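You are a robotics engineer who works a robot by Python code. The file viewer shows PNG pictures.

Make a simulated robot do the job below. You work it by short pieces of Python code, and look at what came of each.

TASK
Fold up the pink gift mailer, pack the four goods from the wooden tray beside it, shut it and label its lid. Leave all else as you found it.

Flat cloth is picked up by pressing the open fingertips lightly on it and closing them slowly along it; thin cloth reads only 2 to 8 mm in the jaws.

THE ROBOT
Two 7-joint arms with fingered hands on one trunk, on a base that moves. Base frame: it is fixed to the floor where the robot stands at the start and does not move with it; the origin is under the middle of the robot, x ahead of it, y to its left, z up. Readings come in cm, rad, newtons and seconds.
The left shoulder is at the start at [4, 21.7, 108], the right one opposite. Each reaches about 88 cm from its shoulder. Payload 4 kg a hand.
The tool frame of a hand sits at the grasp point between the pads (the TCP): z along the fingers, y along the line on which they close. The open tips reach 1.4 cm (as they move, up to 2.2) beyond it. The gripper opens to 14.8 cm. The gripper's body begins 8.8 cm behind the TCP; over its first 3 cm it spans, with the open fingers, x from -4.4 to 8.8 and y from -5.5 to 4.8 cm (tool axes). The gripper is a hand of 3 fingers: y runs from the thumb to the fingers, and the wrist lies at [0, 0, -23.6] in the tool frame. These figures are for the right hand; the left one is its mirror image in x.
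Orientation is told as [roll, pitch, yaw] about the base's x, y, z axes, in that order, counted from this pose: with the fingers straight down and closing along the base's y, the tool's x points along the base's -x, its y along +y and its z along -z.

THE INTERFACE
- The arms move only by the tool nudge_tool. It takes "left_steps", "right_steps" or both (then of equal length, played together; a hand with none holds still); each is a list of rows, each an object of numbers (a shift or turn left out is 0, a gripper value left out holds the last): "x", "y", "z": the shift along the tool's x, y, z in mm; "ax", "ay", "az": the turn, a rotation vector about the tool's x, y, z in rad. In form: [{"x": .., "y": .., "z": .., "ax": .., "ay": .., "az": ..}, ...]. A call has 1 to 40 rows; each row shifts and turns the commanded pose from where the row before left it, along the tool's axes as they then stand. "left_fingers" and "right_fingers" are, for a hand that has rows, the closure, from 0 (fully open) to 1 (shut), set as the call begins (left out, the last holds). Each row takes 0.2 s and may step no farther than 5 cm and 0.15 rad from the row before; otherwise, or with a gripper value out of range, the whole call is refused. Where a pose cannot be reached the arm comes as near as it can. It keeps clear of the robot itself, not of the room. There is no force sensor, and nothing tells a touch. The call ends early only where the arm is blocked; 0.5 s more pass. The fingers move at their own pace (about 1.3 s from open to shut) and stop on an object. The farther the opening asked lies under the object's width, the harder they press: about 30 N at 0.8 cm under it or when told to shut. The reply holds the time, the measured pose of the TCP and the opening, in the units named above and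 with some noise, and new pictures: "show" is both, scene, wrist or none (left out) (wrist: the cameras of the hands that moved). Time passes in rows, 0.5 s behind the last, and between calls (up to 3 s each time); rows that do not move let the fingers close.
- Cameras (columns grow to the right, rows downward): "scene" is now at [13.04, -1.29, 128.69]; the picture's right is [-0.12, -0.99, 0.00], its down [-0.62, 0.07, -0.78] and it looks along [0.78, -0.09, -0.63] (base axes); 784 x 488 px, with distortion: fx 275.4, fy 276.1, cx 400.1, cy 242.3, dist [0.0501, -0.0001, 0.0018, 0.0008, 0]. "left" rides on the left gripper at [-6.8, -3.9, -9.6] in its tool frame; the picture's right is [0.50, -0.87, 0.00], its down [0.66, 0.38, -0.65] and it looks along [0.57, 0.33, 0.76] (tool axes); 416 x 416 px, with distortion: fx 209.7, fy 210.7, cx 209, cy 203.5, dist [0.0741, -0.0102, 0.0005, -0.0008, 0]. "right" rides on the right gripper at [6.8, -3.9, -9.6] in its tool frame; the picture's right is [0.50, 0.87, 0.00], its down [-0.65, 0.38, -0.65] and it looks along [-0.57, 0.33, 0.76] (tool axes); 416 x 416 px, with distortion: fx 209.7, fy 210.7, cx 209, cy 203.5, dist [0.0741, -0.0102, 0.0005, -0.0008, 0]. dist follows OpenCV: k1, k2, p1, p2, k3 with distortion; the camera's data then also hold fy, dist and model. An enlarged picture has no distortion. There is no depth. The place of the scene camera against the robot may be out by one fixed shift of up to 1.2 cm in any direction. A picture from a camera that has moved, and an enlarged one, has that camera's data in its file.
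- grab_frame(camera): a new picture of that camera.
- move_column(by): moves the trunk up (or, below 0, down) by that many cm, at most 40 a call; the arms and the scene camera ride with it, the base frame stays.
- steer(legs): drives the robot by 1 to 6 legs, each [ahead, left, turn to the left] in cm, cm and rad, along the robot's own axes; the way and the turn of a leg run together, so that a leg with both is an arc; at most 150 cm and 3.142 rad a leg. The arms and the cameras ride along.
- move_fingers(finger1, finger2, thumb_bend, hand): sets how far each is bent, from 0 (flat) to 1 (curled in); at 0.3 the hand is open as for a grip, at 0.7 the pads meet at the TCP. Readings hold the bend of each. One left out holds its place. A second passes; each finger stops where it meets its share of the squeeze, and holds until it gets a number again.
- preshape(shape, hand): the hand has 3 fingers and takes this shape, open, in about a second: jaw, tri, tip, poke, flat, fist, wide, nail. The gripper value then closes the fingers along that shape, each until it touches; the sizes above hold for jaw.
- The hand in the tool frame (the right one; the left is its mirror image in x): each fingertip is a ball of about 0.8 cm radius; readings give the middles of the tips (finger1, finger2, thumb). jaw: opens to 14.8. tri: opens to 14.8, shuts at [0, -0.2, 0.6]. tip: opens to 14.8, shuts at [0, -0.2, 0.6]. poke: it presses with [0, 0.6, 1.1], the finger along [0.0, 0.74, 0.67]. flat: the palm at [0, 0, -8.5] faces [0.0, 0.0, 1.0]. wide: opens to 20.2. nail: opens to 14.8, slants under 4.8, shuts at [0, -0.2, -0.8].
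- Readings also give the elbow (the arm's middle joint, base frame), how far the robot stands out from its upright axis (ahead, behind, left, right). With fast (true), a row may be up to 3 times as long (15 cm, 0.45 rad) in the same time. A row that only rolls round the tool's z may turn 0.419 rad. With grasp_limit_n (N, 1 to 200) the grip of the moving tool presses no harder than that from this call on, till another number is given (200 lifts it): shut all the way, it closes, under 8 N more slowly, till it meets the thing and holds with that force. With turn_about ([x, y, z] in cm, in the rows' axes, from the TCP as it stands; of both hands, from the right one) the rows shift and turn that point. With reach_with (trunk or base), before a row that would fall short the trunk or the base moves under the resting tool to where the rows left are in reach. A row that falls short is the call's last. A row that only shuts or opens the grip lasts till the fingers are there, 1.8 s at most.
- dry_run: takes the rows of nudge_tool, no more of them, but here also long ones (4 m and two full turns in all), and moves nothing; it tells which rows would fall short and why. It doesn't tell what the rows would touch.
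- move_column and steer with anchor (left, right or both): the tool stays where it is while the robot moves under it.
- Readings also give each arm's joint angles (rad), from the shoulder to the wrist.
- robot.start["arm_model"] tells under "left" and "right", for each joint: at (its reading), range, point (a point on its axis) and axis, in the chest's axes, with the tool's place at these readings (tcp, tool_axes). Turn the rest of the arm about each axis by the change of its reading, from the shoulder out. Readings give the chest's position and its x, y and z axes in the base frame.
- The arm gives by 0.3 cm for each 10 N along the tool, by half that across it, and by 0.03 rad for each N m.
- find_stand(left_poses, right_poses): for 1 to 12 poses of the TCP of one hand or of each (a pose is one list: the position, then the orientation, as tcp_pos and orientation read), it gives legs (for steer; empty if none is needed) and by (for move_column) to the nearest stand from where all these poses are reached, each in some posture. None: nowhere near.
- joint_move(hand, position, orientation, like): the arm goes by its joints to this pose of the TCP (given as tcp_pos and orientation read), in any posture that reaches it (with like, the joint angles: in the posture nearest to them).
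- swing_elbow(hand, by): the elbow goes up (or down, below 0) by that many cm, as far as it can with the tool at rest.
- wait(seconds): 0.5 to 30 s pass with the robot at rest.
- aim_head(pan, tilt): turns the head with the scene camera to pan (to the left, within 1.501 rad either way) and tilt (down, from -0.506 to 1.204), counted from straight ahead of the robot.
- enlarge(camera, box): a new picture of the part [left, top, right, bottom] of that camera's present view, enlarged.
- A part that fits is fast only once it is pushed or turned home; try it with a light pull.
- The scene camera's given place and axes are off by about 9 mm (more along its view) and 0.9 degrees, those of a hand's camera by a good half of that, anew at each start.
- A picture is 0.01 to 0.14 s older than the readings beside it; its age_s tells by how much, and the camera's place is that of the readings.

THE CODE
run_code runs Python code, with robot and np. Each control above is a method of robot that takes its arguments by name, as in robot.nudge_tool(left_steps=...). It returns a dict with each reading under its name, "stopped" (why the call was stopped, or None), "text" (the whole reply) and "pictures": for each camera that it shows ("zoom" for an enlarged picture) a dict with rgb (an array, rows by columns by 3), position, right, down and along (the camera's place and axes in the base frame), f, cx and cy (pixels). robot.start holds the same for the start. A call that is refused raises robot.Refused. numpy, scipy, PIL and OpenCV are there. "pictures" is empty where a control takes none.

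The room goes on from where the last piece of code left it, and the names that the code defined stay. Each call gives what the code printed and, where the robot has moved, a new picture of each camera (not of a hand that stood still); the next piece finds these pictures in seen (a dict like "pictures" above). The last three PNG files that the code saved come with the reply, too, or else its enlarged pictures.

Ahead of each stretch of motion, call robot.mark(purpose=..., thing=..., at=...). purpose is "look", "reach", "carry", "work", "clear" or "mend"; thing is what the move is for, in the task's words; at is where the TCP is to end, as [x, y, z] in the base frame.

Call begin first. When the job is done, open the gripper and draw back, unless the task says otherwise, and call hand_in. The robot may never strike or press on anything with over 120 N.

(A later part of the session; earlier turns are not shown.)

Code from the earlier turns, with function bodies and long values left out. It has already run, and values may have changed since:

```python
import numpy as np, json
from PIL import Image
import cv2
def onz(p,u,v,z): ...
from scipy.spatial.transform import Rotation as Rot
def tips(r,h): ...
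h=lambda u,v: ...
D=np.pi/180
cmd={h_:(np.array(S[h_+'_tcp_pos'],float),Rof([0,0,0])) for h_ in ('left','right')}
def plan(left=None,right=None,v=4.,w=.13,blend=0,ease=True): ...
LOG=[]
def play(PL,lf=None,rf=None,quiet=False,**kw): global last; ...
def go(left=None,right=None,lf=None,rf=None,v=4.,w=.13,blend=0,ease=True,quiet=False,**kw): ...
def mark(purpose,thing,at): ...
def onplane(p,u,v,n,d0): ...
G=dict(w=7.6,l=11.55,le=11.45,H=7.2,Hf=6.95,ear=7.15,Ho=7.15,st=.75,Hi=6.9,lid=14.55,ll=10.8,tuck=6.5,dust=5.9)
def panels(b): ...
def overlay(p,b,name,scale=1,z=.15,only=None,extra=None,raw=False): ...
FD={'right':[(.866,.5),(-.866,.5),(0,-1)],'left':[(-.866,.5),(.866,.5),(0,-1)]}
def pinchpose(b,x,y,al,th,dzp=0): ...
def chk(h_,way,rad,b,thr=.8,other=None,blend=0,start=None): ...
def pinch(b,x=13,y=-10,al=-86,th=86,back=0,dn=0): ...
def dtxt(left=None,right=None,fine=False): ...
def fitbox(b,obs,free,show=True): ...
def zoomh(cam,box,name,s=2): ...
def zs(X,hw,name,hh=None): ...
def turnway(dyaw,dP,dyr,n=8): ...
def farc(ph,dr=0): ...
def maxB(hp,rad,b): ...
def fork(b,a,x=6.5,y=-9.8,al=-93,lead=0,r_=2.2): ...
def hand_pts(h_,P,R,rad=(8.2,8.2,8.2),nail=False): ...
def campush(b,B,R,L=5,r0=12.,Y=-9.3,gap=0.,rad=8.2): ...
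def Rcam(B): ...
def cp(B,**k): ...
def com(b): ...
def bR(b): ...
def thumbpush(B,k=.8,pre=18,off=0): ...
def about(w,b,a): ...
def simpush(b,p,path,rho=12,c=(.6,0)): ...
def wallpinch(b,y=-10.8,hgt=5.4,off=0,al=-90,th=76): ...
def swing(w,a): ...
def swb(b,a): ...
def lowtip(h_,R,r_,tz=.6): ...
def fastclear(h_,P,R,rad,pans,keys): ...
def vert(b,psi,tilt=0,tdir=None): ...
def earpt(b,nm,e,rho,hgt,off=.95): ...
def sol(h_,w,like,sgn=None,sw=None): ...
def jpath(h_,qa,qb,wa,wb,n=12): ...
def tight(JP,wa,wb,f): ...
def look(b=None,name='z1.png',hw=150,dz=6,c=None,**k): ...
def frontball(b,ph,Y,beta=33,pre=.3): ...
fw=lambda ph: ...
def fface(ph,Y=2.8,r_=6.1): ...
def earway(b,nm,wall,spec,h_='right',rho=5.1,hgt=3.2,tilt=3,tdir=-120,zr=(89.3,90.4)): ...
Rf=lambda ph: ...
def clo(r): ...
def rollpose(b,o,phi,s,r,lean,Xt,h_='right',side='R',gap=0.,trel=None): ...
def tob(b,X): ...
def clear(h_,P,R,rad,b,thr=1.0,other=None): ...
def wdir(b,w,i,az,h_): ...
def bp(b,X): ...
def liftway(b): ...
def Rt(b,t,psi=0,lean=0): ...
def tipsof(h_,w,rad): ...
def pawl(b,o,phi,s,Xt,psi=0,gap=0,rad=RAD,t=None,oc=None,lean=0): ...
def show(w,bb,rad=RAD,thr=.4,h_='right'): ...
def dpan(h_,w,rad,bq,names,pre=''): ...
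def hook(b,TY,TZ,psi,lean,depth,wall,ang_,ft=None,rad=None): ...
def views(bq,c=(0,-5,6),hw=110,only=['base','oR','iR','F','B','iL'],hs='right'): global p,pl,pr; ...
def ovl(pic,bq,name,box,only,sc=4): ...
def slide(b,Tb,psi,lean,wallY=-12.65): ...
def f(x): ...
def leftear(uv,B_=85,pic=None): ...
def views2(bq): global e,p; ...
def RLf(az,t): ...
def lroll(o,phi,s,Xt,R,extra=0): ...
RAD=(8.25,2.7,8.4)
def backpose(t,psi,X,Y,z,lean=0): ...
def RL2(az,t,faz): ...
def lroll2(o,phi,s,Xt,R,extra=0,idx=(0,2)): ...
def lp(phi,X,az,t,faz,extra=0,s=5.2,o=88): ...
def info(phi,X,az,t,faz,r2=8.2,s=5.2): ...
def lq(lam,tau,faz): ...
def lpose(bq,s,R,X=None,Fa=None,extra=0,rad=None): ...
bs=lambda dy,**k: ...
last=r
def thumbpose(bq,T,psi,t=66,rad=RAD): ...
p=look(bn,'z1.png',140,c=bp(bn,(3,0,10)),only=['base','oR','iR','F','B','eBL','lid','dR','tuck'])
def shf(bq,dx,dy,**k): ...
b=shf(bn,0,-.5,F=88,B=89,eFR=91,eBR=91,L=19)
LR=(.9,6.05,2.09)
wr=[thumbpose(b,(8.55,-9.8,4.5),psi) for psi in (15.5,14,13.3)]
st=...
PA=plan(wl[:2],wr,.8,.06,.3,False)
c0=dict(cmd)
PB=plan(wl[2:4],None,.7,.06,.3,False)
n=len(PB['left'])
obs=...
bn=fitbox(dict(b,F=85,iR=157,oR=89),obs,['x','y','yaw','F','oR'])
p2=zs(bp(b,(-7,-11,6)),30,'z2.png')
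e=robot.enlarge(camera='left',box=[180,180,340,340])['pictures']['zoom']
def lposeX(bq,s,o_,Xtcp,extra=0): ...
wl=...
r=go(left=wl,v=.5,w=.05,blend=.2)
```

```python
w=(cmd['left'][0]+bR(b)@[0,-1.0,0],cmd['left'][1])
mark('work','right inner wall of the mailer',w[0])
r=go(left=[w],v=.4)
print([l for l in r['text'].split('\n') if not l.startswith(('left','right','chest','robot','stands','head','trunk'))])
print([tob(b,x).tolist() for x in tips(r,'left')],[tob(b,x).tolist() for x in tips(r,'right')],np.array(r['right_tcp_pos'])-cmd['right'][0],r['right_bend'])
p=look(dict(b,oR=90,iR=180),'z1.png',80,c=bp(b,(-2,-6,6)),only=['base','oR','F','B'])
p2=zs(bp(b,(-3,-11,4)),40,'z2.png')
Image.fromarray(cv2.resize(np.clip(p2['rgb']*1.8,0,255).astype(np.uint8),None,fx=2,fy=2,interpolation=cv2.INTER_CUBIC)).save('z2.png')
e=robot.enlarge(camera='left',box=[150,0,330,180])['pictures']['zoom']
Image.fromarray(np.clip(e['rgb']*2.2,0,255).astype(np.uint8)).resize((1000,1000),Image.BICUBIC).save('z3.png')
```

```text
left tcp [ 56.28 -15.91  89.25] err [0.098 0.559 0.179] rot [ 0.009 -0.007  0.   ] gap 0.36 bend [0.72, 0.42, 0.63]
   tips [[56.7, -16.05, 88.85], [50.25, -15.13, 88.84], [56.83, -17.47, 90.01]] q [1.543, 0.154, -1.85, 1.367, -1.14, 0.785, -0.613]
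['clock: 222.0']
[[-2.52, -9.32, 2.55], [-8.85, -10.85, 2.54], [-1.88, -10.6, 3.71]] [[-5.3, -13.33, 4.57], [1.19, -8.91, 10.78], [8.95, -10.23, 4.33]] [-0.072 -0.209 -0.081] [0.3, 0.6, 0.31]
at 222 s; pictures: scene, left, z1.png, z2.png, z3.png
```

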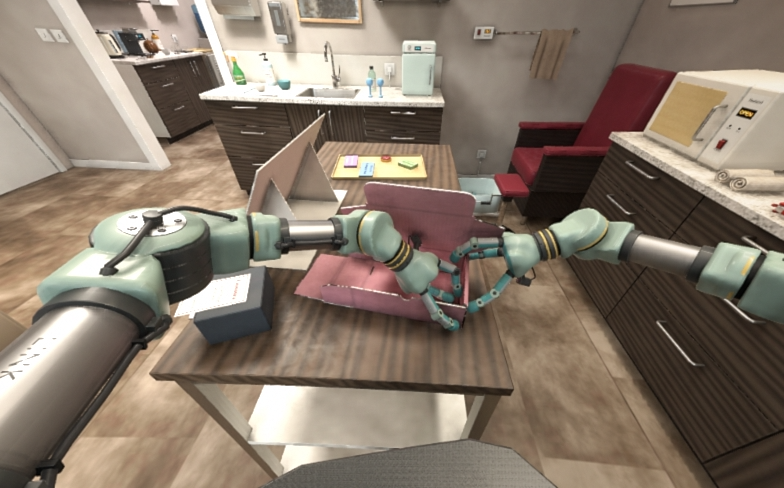

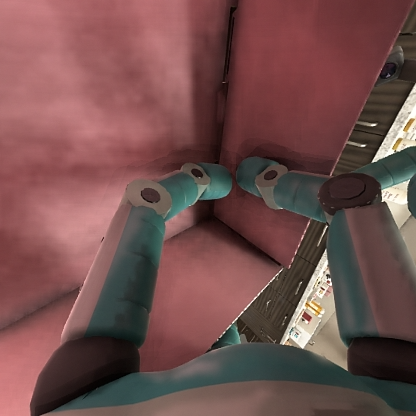

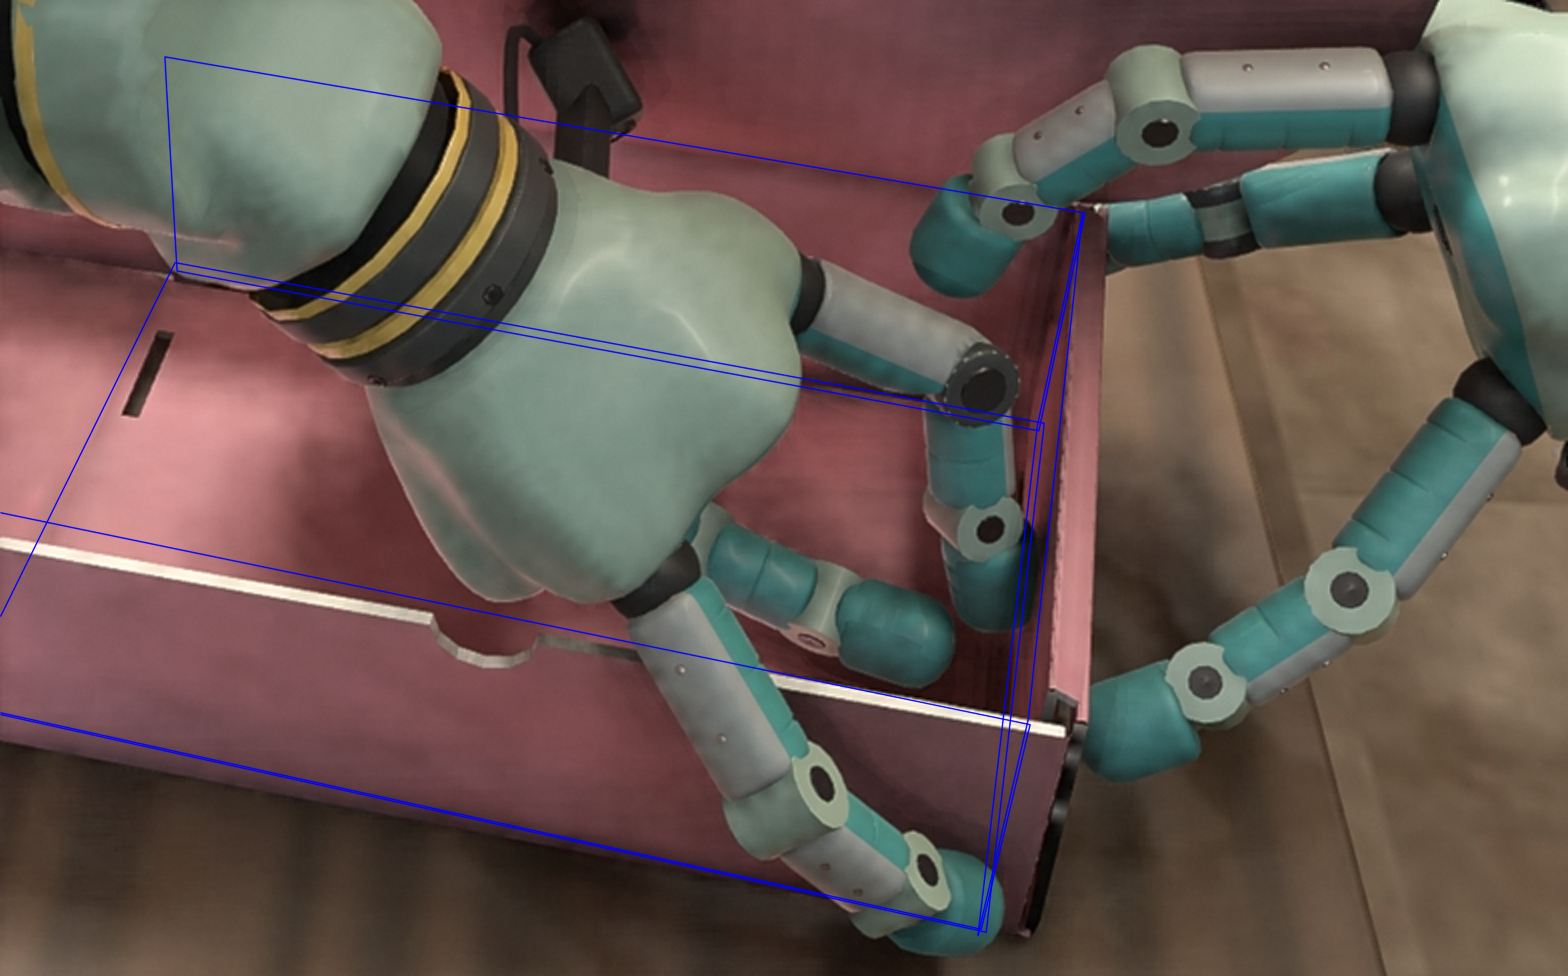

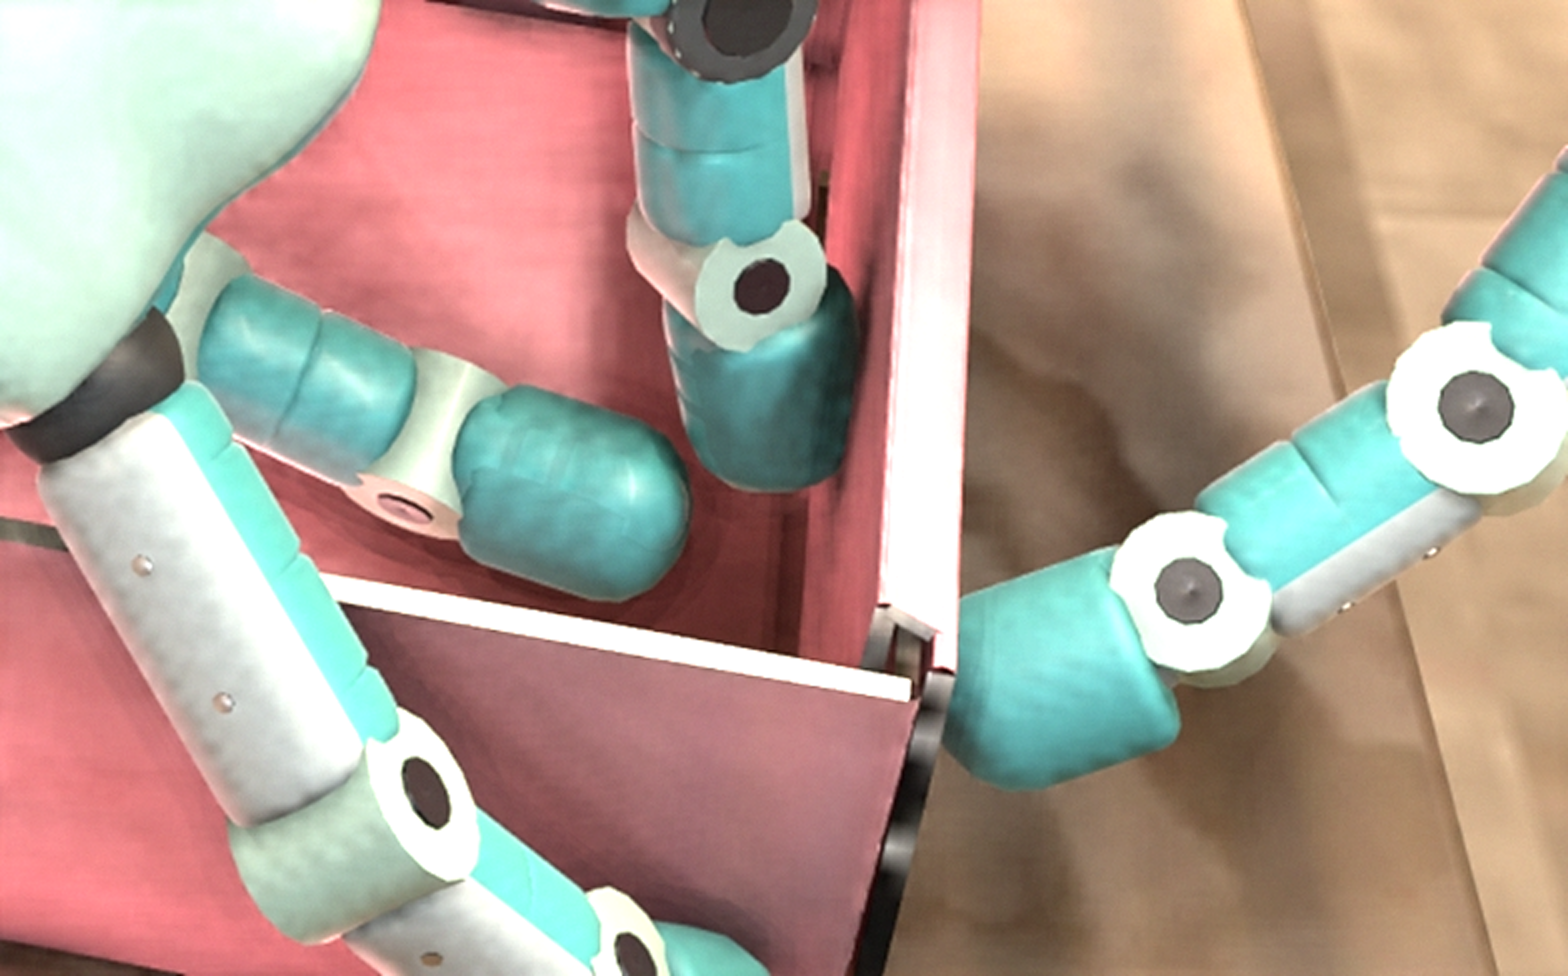

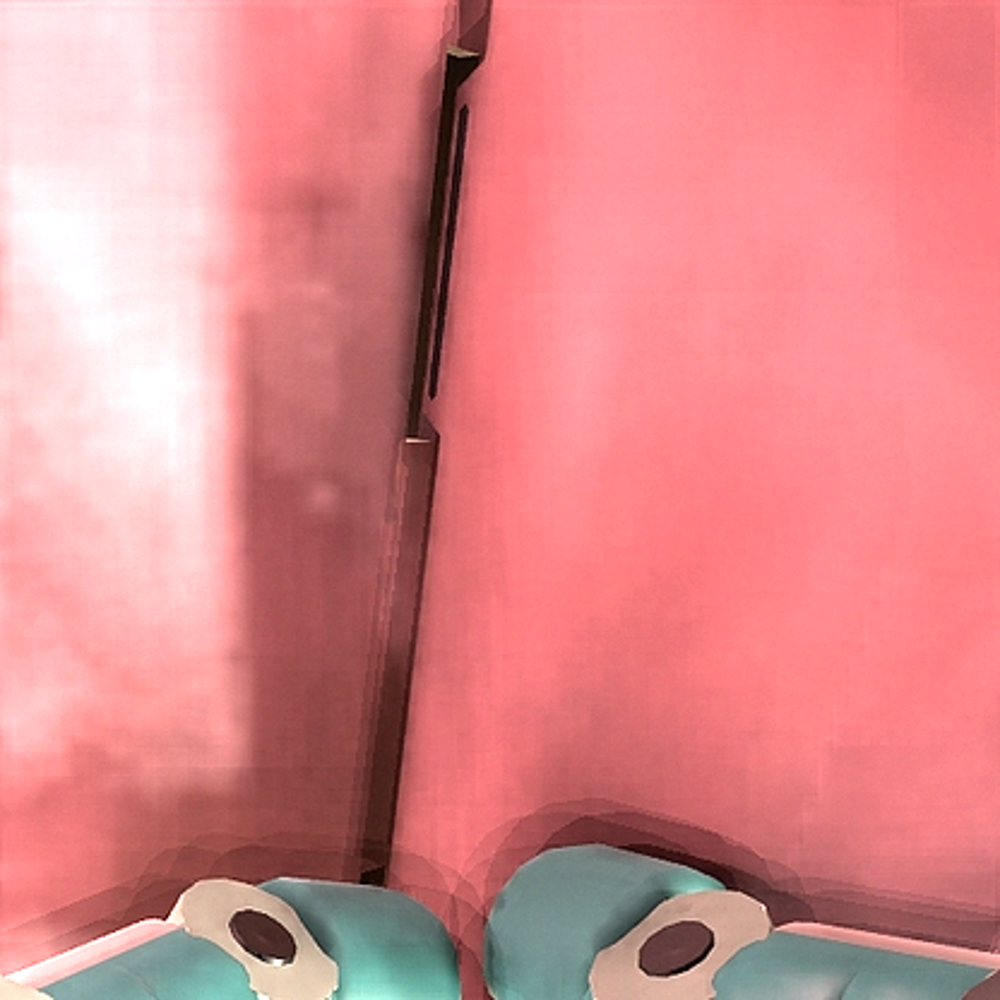

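```python
obs=[(p,'F',G['Hf'],G['le'],h(1065,733),0),(p,'F',0,G['le'],h(1018,935),-.15),(p,'base',G['w'],G['l'],h(175,277),.15),(p,'oR',G['Ho'],-7.7,h(1088,722),-.15),(p,'oR',G['Ho'],7.7,h(1108,207),-.15),(p,'F',G['Hf'],-1.7,h(432,620),0)]
bn=fitbox(dict(b,F=86,iR=180,oR=90),obs[:5],['x','y','yaw','F','oR'])
print(tob(b,[bn['x'],bn['y'],bn['z']]))
print([tob(bn,x).tolist() for x in tips(last,'left')],[tob(bn,x).tolist() for x in tips(last,'right')])
print('strip top inner edge',tob(bn,onplane(p,*h(1052,689),bp(bn,(-7.3,0,0)),bR(bn)[:,0])) if False else '')
for t in (74,78,82):
    w=thumbpose(b,(8.55,-9.8,4.5),13.3,t)
    print(t,tob(bn,w[0]),[tob(bn,w[0]+w[1]@np.array([FD['right'][1][0]*r_,FD['right'][1][1]*r_,z_])).tolist() for r_,z_ in ((2.6,.6),(.8,.6),(.4,.35),(-.3,0))],clear('right',*w,RAD,bn,.8,other=(*cmd['left'],LR)),dtxt(right=[w]))
```

```text
{'x': 62.22, 'y': -8.7, 'yaw': -19.67, 'F': 86.69, 'oR': 89.02} res [ 1.3  0.1 -1.4  1.  -0.3 -0.3  0.2 -1.6  0.   1. ]
[-0.12 -0.45  0.  ]
[[-2.72, -8.78, 2.55], [-9.1, -10.09, 2.54], [-2.12, -10.08, 3.71]] [[-5.63, -12.69, 4.57], [1.0, -8.5, 10.78], [8.72, -10.1, 4.33]]
strip top inner edge 
74 [  1.08 -10.51   8.7 ] [[0.83, -9.24, 11.04], [0.93, -9.72, 9.31], [0.99, -10.07, 8.99], [1.1, -10.59, 8.41]] {'B': ('f2t', -0.38), 'eFR': ('f0t', 0.09), 'eBR': ('f2m', -0.25), 'oR': ('f2m', -0.2), 'iR': ('f2d', 0.27), 'hand': ('f1t', 0.78)} every row is in reach
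78 [  1.14 -10.79   8.73] [[0.92, -9.69, 11.15], [0.99, -10.06, 9.39], [1.05, -10.38, 9.05], [1.15, -10.86, 8.44]] {'B': ('f2t', -0.38), 'eFR': ('f0t', 0.09), 'eBR': ('f2m', -0.23), 'oR': ('f2m', -0.2), 'iR': ('f2d', 0.28)} every row is in reach
82 [  1.2  -11.09   8.74] [[1.01, -10.15, 11.23], [1.06, -10.39, 9.45], [1.12, -10.69, 9.09], [1.2, -11.13, 8.45]] {'B': ('f2t', -0.38), 'eFR': ('f0t', 0.1), 'eBR': ('f2m', -0.21), 'oR': ('f2m', -0.19), 'iR': ('f2d', 0.29)} every row is in reach
at 222 s; pictures: scene
```

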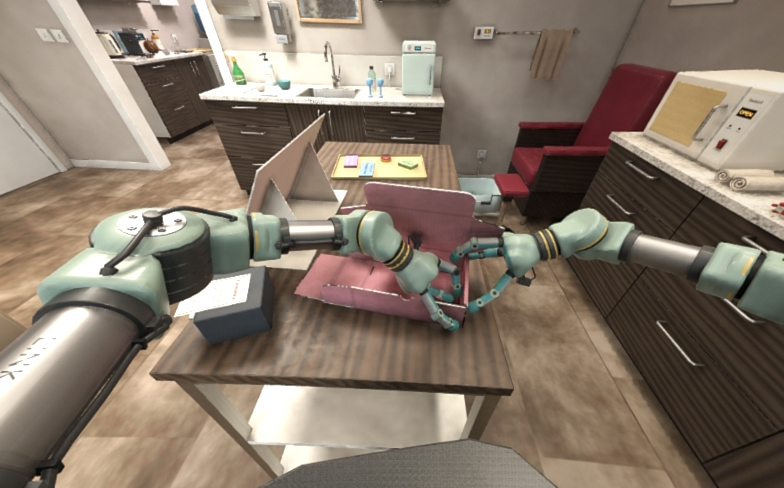

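```python
wrp=thumbpose(b,(8.6,-9.8,4.5),13.3,76)
wlp=(cmd['left'][0]+bR(b)@[-.15,0,-.5],cmd['left'][1])
mark('work','top of the right side wall of the mailer',wrp[0])
r=go(left=[wlp],right=[wrp],v=.5,w=.07)
r=robot.move_fingers(hand='right',finger2=.85);last=r
ex=lambda r:[l for l in r['text'].split('\n') if not l.startswith(('left','right','chest','robot','stands','head','trunk'))]
print(ex(LOG[-1]),ex(r),r['right_bend'],r['left_bend'])
print([tob(bn,x).tolist() for x in tips(r,'left')],[tob(bn,x).tolist() for x in tips(r,'right')])
def shots():
    global p,p2,e
    p=look(bn,'z1.png',80,c=bp(b,(-2,-6,6)),only=['base','oR','F','B'])
    p2=zs(bp(b,(-3,-11,4)),40,'z2.png')
    Image.fromarray(cv2.resize(np.clip(p2['rgb']*1.8,0,255).astype(np.uint8),None,fx=2,fy=2,interpolation=cv2.INTER_CUBIC)).save('z2.png')
    e=robot.enlarge(camera='left',box=[150,0,330,180])['pictures']['zoom']
    Image.fromarray(np.clip(e['rgb']*2.2,0,255).astype(np.uint8)).resize((1000,1000),Image.BICUBIC).save('z3.png')
shots()
```

```text
left tcp [ 56.03 -16.14  88.6 ] err [-0.013  0.274  0.029] rot [ 0.01  -0.003 -0.005] gap 0.01 bend [0.72, 0.42, 0.63]
   tips [[56.45, -16.28, 88.2], [50.24, -15.21, 87.95], [56.49, -17.08, 89.37]] q [1.534, 0.148, -1.852, 1.365, -1.143, 0.784, -0.616]
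right tcp [ 59.59 -19.12  94.88] err [-0.132 -0.002 -0.14 ] rot [-0.005  0.004  0.005] gap 13.09 bend [0.3, 0.6, 0.31]
   tips [[52.37, -18.52, 90.83], [60.12, -17.96, 97.39], [66.93, -20.84, 90.59]] q [1.196, 1.012, -1.466, 1.471, -0.614, 1.089, 0.122]
['clock: 223.4'] ['clock: 224.9'] [0.28, 0.85, 0.31] [0.72, 0.42, 0.64]
[[-2.92, -8.92, 1.88], [-9.36, -10.21, 2.1], [-2.14, -10.69, 3.1]] [[-6.02, -12.6, 4.49], [1.56, -12.57, 8.06], [8.66, -9.73, 4.46]]
at 225 s; pictures: scene, right, left, z1.png, z2.png, z3.png
```

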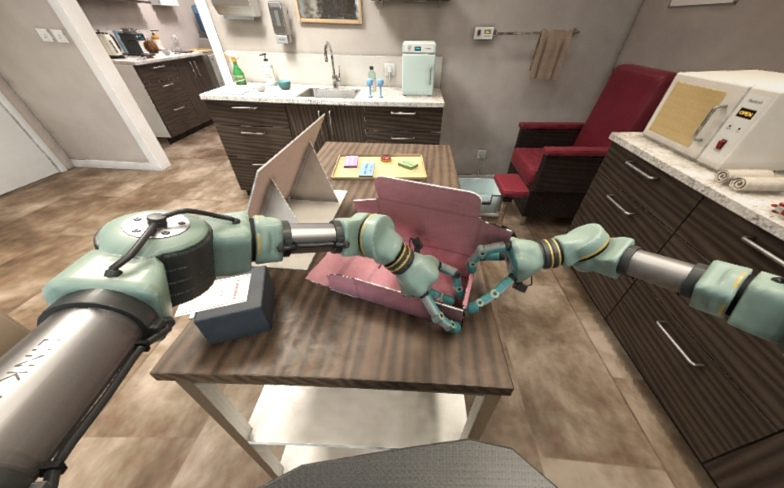

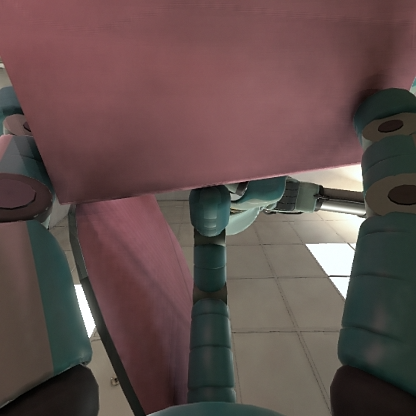

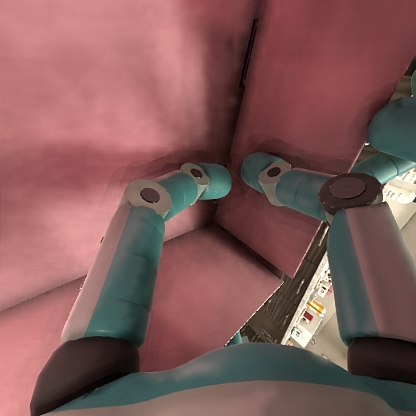

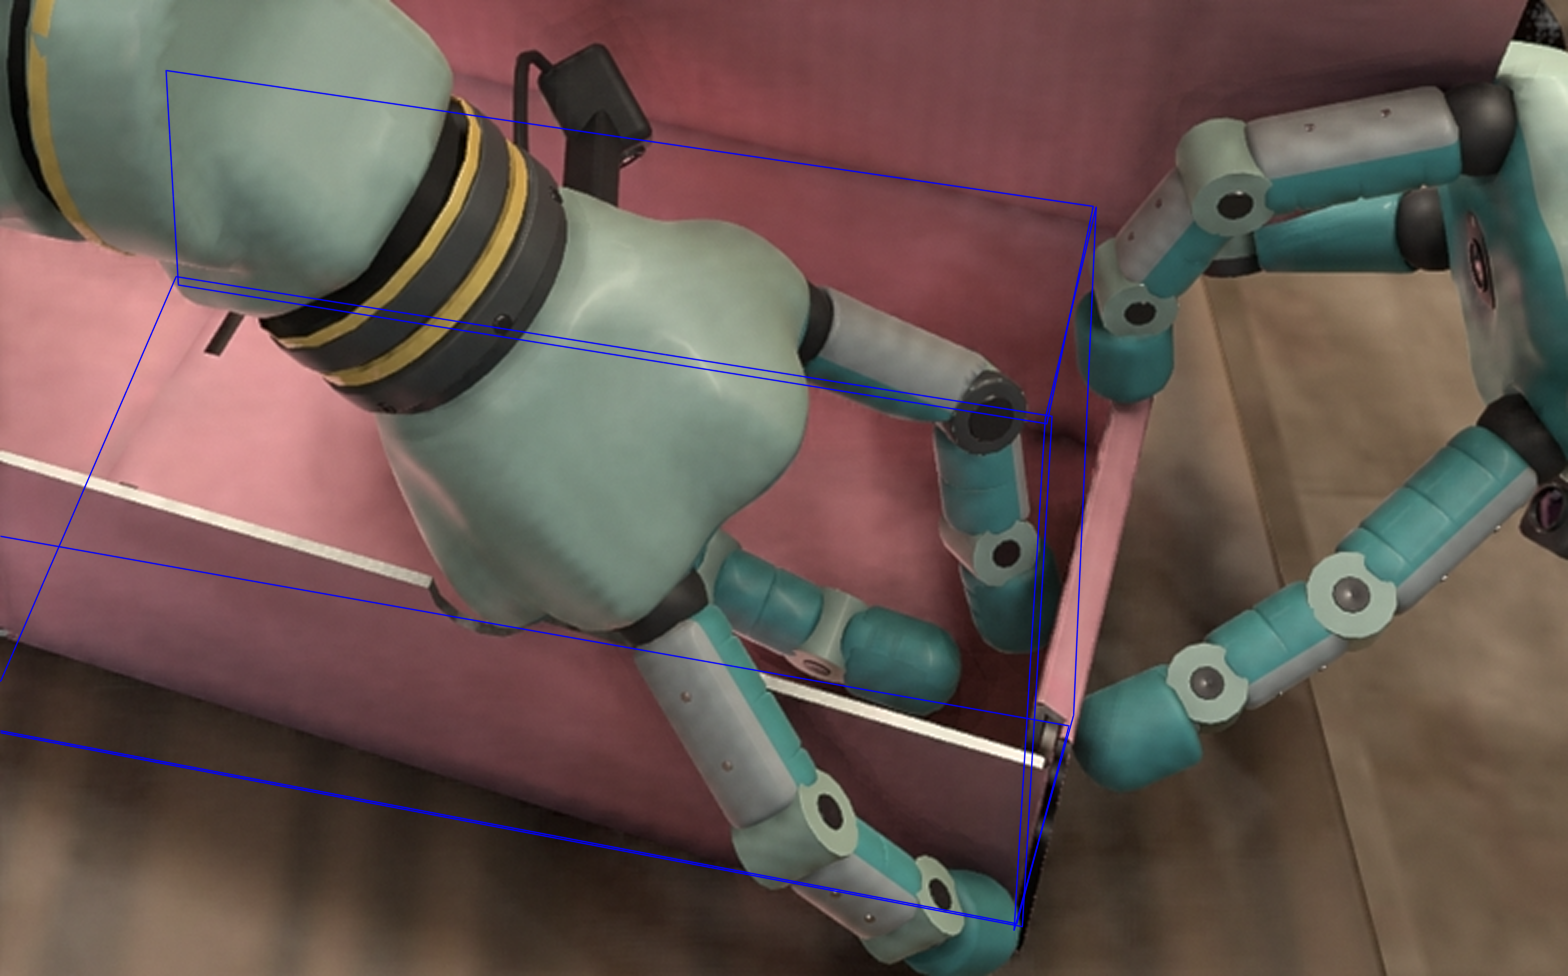

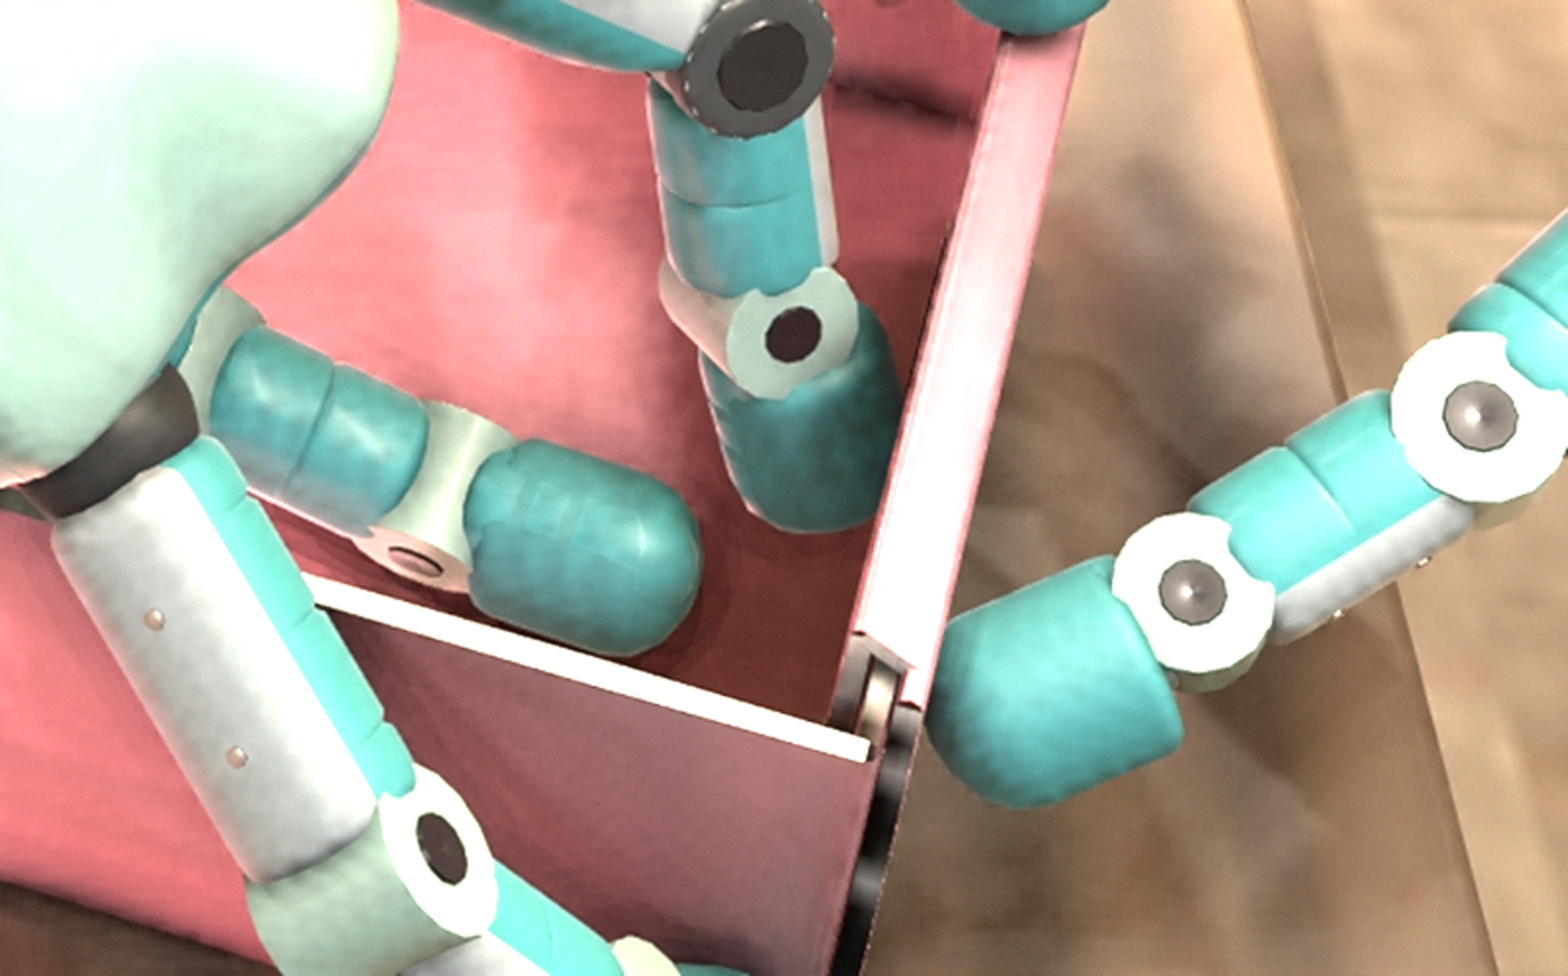

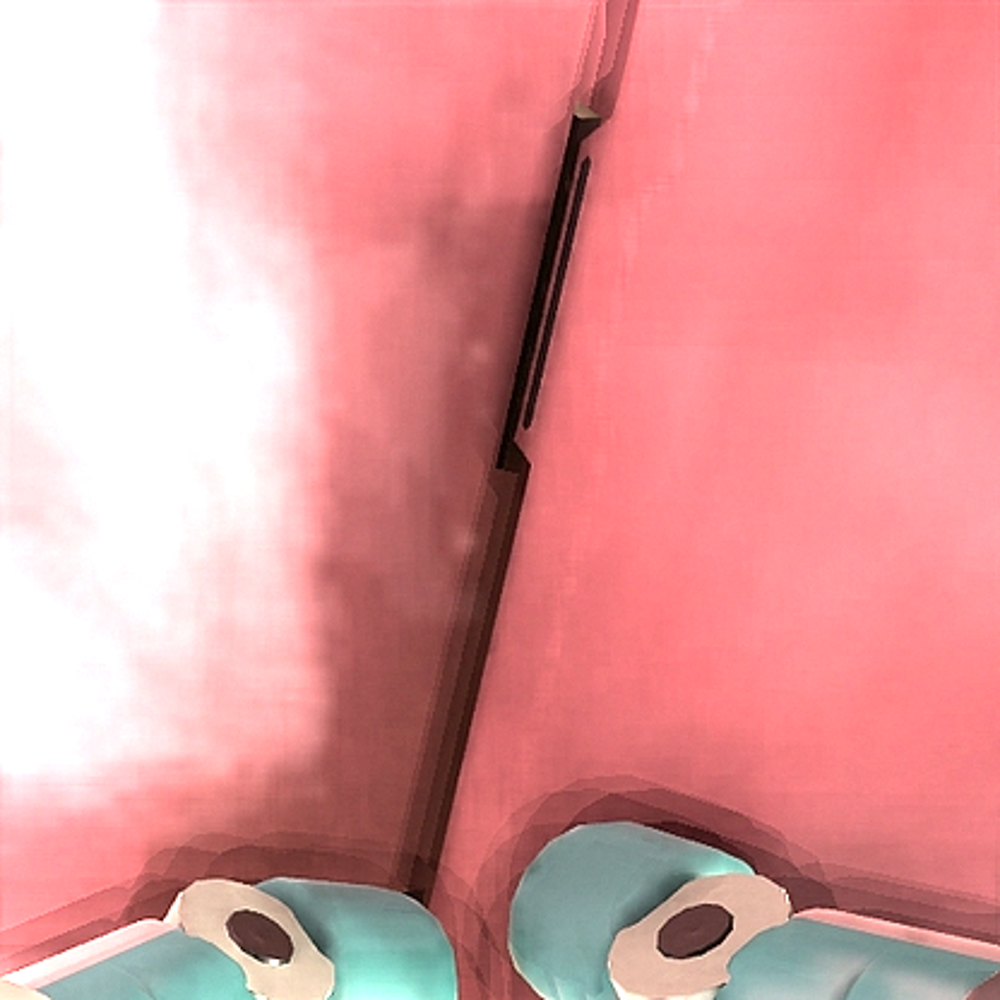

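```python
p=look(bn,'z1.png',160,c=bp(b,(0,6,6)),only=['base'])
pr=zoomh('right',[0,0,416,416],'z2.png')
```

```text
at 225 s; pictures: z1.png, z2.png
```

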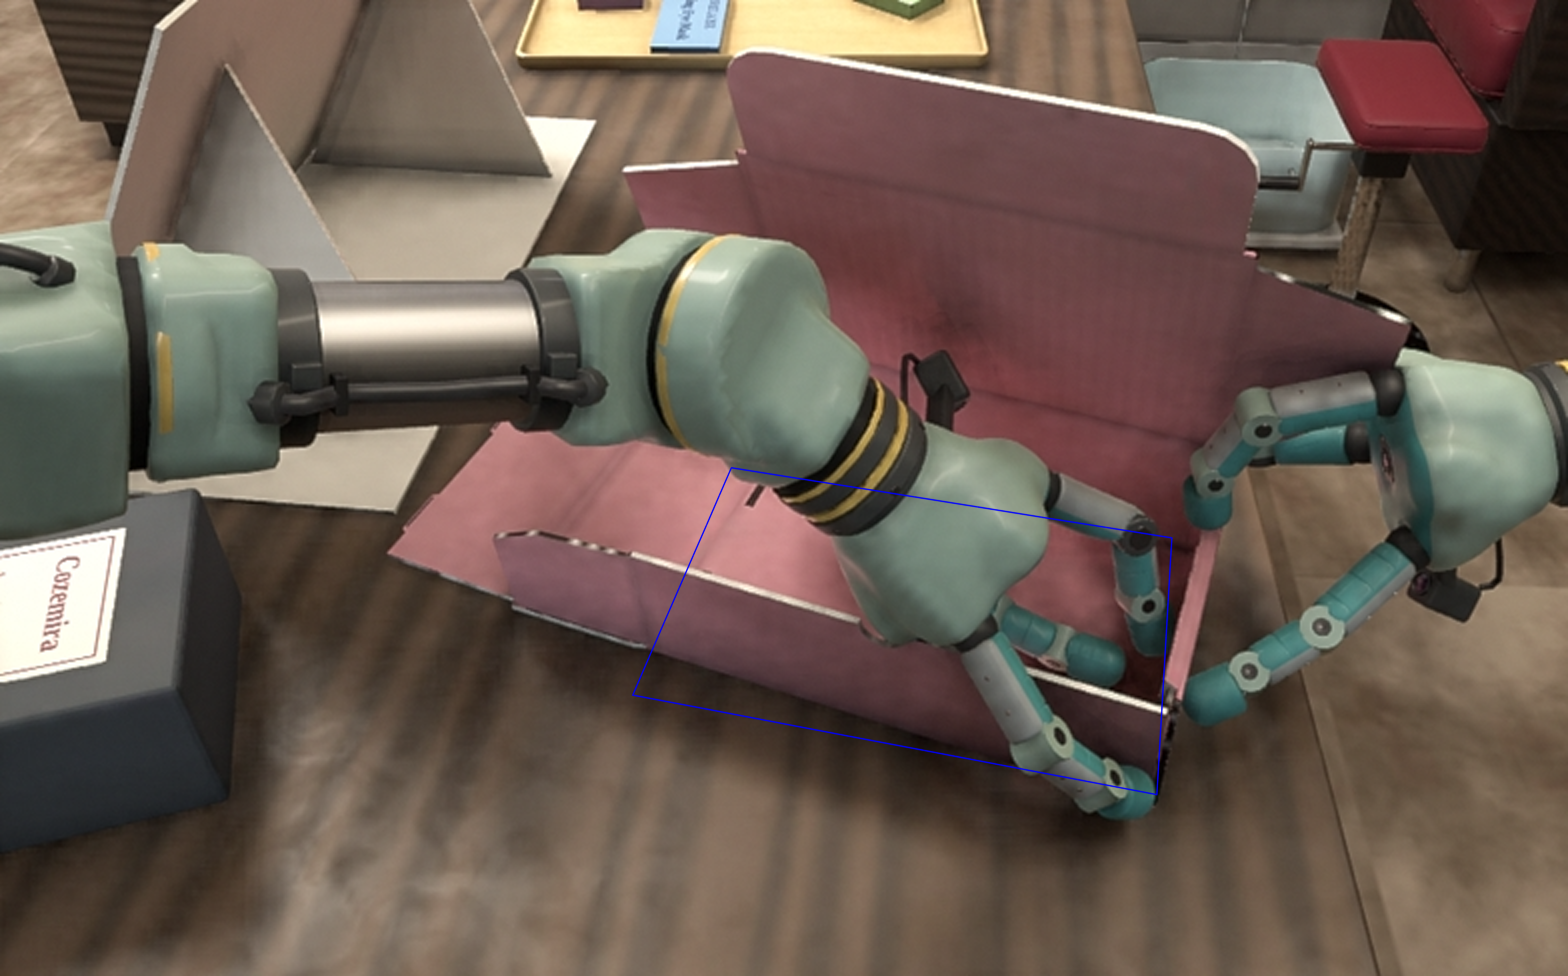

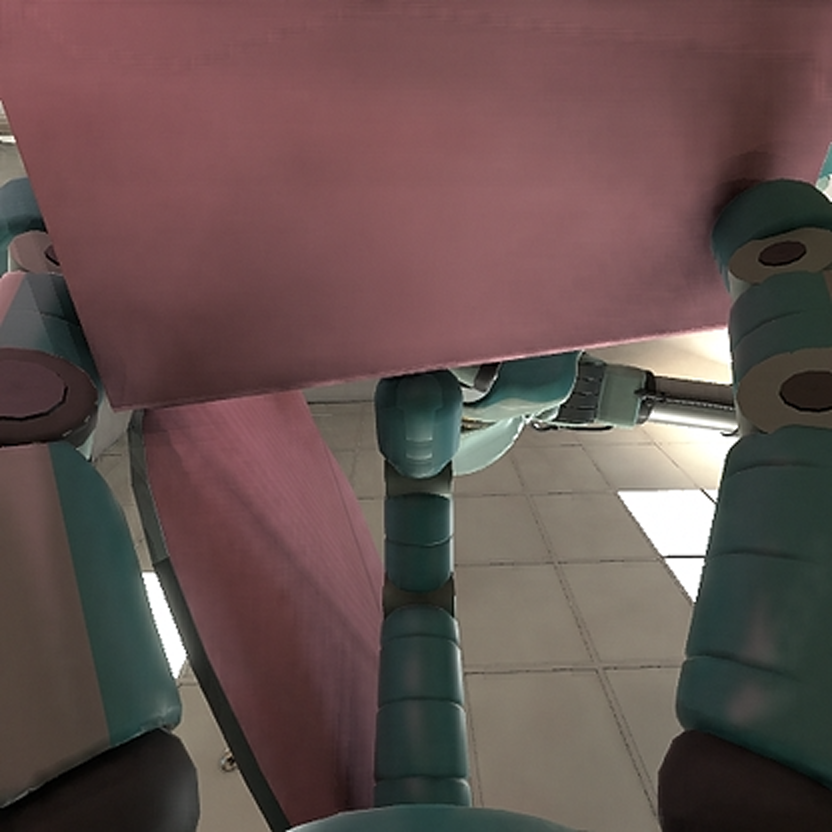

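```python
obs=[(p,'F',G['Hf'],G['le'],h(1167,711),0),(p,'F',G['Hf'],-G['le'],h(632,555),0),(p,'F',0,G['le'],h(1156,803),-.15),(p,'F',0,-G['le'],h(648,650),-.15),
(p,'iL',G['Hi'],7.03,h(388,551),.15),(p,'iL',G['Hi'],-7.03,h(497,423),.15),(p,'oL',G['Ho'],7.7,h(513,606),.15),(p,'oR',G['Ho'],-7.7,h(1181,703),-.15),
(p,'dL',5.9,-11.9,h(624,170),0),(p,'dR',5.9,11.9,h(1408,322),0),(p,'lid',G['lid'],10.8,h(737,152),0),(p,'lid',G['lid'],-10.8,h(1257,256),0)]
O=panels(bn);print(O['dL'][1],O['dR'][1])
bm=fitbox(dict(bn,yaw=-28,F=83,B=86,roll=0,oR=90),obs,['x','y','yaw','F','oR','B','L','roll'])
bm2=fitbox(dict(bn,yaw=-28,F=83,B=86,oR=90),obs,['x','y','yaw','F','oR','B','L'])
print([tob(bm2,x).tolist() for x in tips(last,'left')],[tob(bm2,x).tolist() for x in tips(last,'right')])
overlay(p,bm2,'z1.png',2);overlay(pr,bm2,'z2.png',2,z=-.15,only=['oR','lid','dR'])
```

```text
[(0, -0.3), (1.5, -0.8), (3, -2.1), (4.5, -4), (5.9, -6.6), (5.9, -11.9), (0, -13.8)] [(0, 0.3), (1.5, 0.8), (3, 2.1), (4.5, 4), (5.9, 6.6), (5.9, 11.9), (0, 13.8)]
{'x': 62.89, 'y': -9.67, 'yaw': -25.79, 'F': 84.75, 'oR': 90.02, 'B': 84.8, 'L': 27.07, 'roll': 0.69} res [  3.5  -1.7  -0.8   2.3  -4.3   0.7   0.1   4.7  -5.9   6.5  11.9 -15.9  -2.2   4.1   1.1  -3.7  -0.1  -0.8  -2.4   0.5  -0.6   0.9   1.2  -1. ]
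{'x': 62.8, 'y': -9.72, 'yaw': -26.37, 'F': 85.12, 'oR': 89.41, 'B': 84.15, 'L': 27.79} res [  2.4  -1.9  -1.    2.3  -4.3   1.3   0.6   5.1  -3.9   7.3  14.5 -14.6  -1.1   4.7   0.9  -3.2   0.1   0.1  -3.1  -0.6  -1.5   1.5  -0.5  -1.9]
[[-2.85, -8.54, 1.88], [-9.09, -10.57, 2.1], [-1.86, -10.2, 3.1]] [[-5.49, -12.56, 4.49], [2.03, -11.65, 8.06], [8.75, -7.99, 4.46]]
at 225 s; pictures: z1.png, z2.png
```

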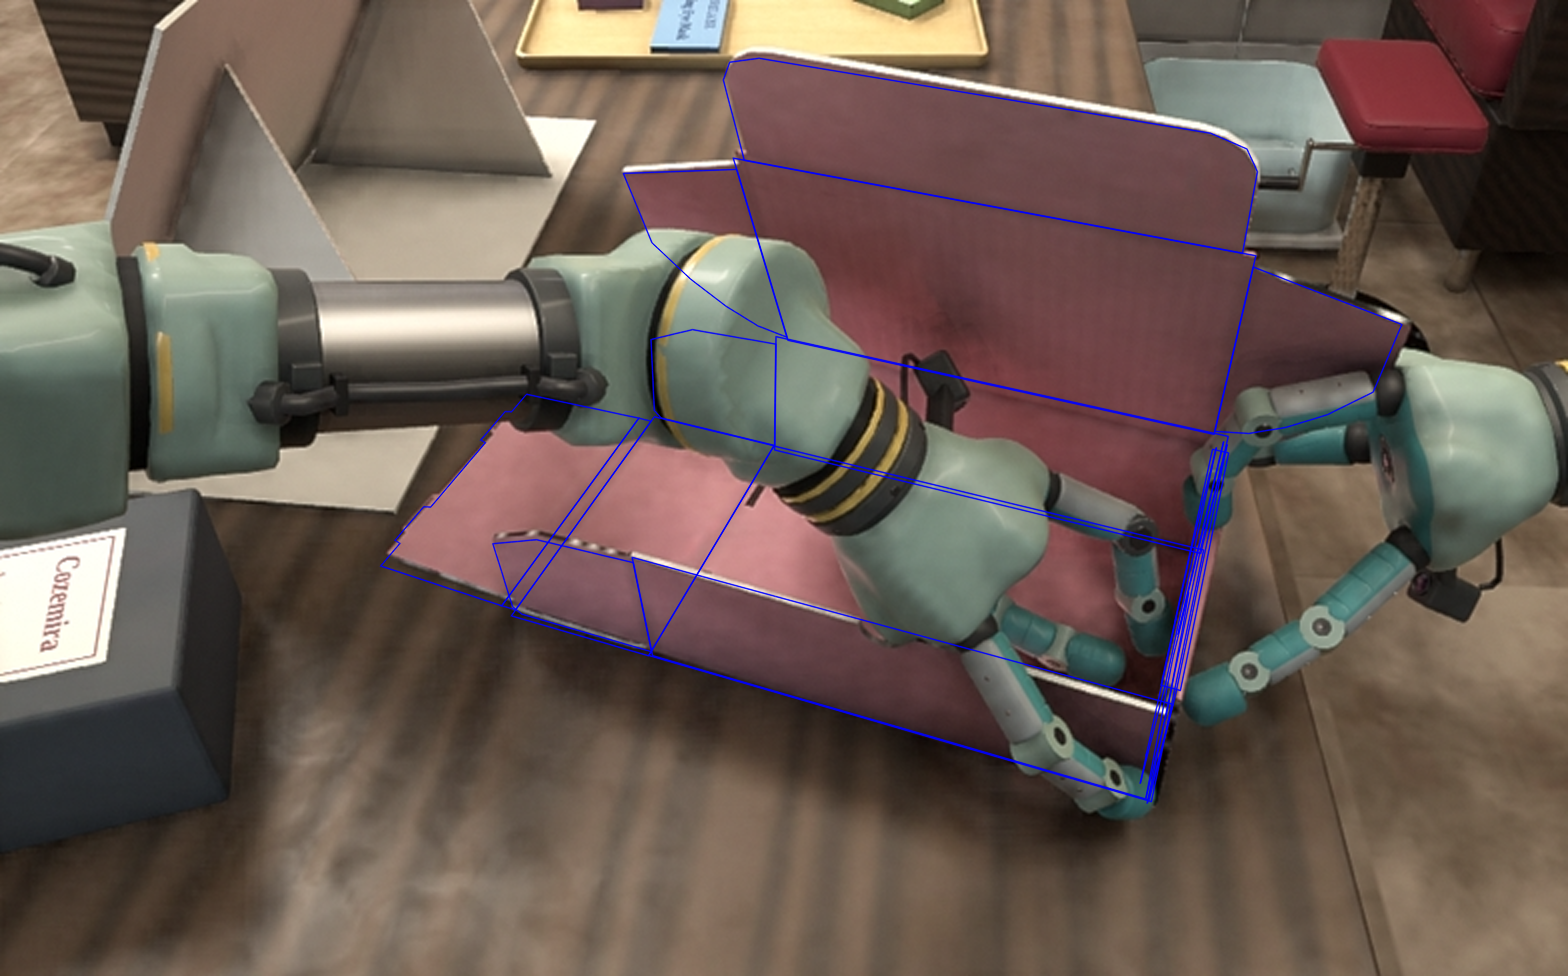

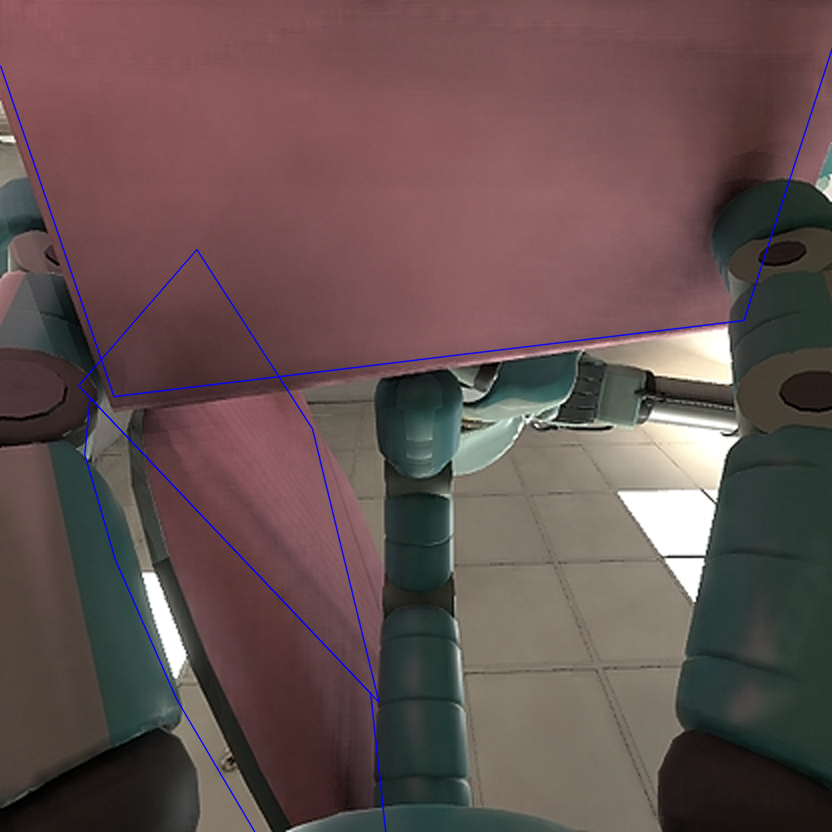

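```python
obs2=[o for i,o in enumerate(obs) if i!=5]+[(p2,'F',G['Hf'],G['le'],h(868,752),0),(p2,'oR',G['Ho'],-7.7,h(918,708),-.15),(pr,'oR',G['Ho'],7.7,h(114,409),-.15)]
bn=fitbox(dict(bm2),obs2,['x','y','yaw','F','oR','B','L'])
print([tob(bn,x).tolist() for x in tips(last,'left')],[tob(bn,x).tolist() for x in tips(last,'right')])
def onX(p,uv,bq,X):
    o,d=np.array(p['position']),None
    a=onz(p,*uv,90.);d=a-o;ex=bR(bq)[:,0];t=((bp(bq,(X,0,0))-o)@ex)/(d@ex);return tob(bq,o+t*d)
for nm,uv,X in (('strip in',(860,632),-7.3),('strip out',(910,668),-7.3),('outer top',(918,708),-7.7),('outer top in',(897,706),-7.7)): print(nm,onX(p2,h(*uv),bn,X))
print(last['right_fingertips'],last['left_fingertips'])
```

```text
{'x': 62.87, 'y': -9.86, 'yaw': -27.8, 'F': 84.14, 'oR': 88.92, 'B': 92.01, 'L': 17.54} res [ 0.2  0.6 -0.6 -0.3 -5.9  2.6  1.6  1.6  0.1  1.6  1.3 -0.   0.  -1.7  1.8 -1.6 -0.4  3.6  0.  -0.7  1.4 -0.4 -0.2 -0.2  2.1 -2.9  2.8 -3.2]
[[-2.76, -8.52, 1.88], [-8.95, -10.7, 2.1], [-1.74, -10.16, 3.1]] [[-5.3, -12.6, 4.49], [2.2, -11.5, 8.06], [8.82, -7.68, 4.46]]
strip in [ -7.3  -11.12   7.41]
strip out [ -7.3  -11.65   7.11]
outer top [ -7.7  -11.81   7.04]
outer top in [ -7.7  -11.62   6.99]
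[[7.46, 4.13, 0.6], [1.05, -0.73, -1.73], [-0.02, -8.82, 0.46]] [[-0.61, -0.02, 0.34], [5.32, 2.79, 0.37], [-0.01, -2.18, 0.77]]
at 225 s; pictures: none, as the robot has not moved
```

```python
b=dict(bn,B=90,F=85,L=19);BOX=b
Pc,Rc=cmd['right'];tp=tipsof('right',cmd['right'],RAD);ax=(tp[2]-tp[0]);ax/=np.linalg.norm(ax)
Q=Rot.from_rotvec(-ax*8*D).as_matrix()
w1=(tp[0]+Q@(Pc-tp[0])+[0,0,.1],Q@Rc);f2=np.array(last['right_fingertips'][1])
print(tob(b,Pc+Rc@f2),tob(b,w1[0]+w1[1]@f2))
w2=(w1[0]+[0,0,-.9],w1[1])
l1=(cmd['left'][0]+bR(b)@[.6,-.25,.1],cmd['left'][1]);l2=(l1[0]+[0,0,-.25],l1[1])
print(clear('left',*l2,LR,b,.4,other=(*w2,(8.25,(-1.3,-1.7),8.4))))
mark('work','top of the right side wall of the mailer',w2[0])
PA=plan([l1],[w1],.3,.05,0,False);c0=dict(cmd);cmd['left']=l1;cmd['right']=w1;PB=plan([l2],[w2],.3,.05,0,False);cmd.update(c0)
r=play({k:PA[k]+PB[k] for k in PA})
print(ex(r));print([tob(b,x).tolist() for x in tips(r,'left')],[tob(b,x).tolist() for x in tips(r,'right')])
bn=b;shots()
```

```text
[  2.29 -11.5    7.9 ] [  2.13 -11.04   8.19]
{'base': ('f0t', 0.21), 'F': ('f1p', -0.81), 'eFR': ('f1t', -0.66), 'oR': ('f1t', -0.49), 'iR': ('f2t', -0.68)}
left tcp [ 56.51 -16.25  88.5 ] err [0.053 0.665 0.079] rot [ 0.013 -0.003  0.004] gap 0.89 bend [0.72, 0.42, 0.64]
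   tips [[57.04, -16.39, 88.07], [50.36, -15.88, 88.56], [57.24, -18.43, 89.38]] q [1.527, 0.14, -1.848, 1.337, -1.141, 0.798, -0.63]
right tcp [ 59.84 -19.11  94.72] err [ 0.033 -0.564  0.599] rot [ 0.018 -0.015 -0.009] gap 12.87 bend [0.28, 0.83, 0.31]
   tips [[52.91, -19.43, 89.87], [59.64, -20.99, 94.38], [67.1, -21.28, 90.61]] q [1.304, 1.019, -1.567, 1.511, -0.684, 1.014, 0.236]
['clock: 226.9']
[[-2.12, -8.5, 1.77], [-8.26, -11.16, 2.26], [-0.99, -10.21, 3.08]] [[-4.36, -13.11, 3.57], [2.33, -11.35, 8.08], [9.06, -8.13, 4.31]]
at 227 s; pictures: scene, right, left, z1.png, z2.png, z3.png
```

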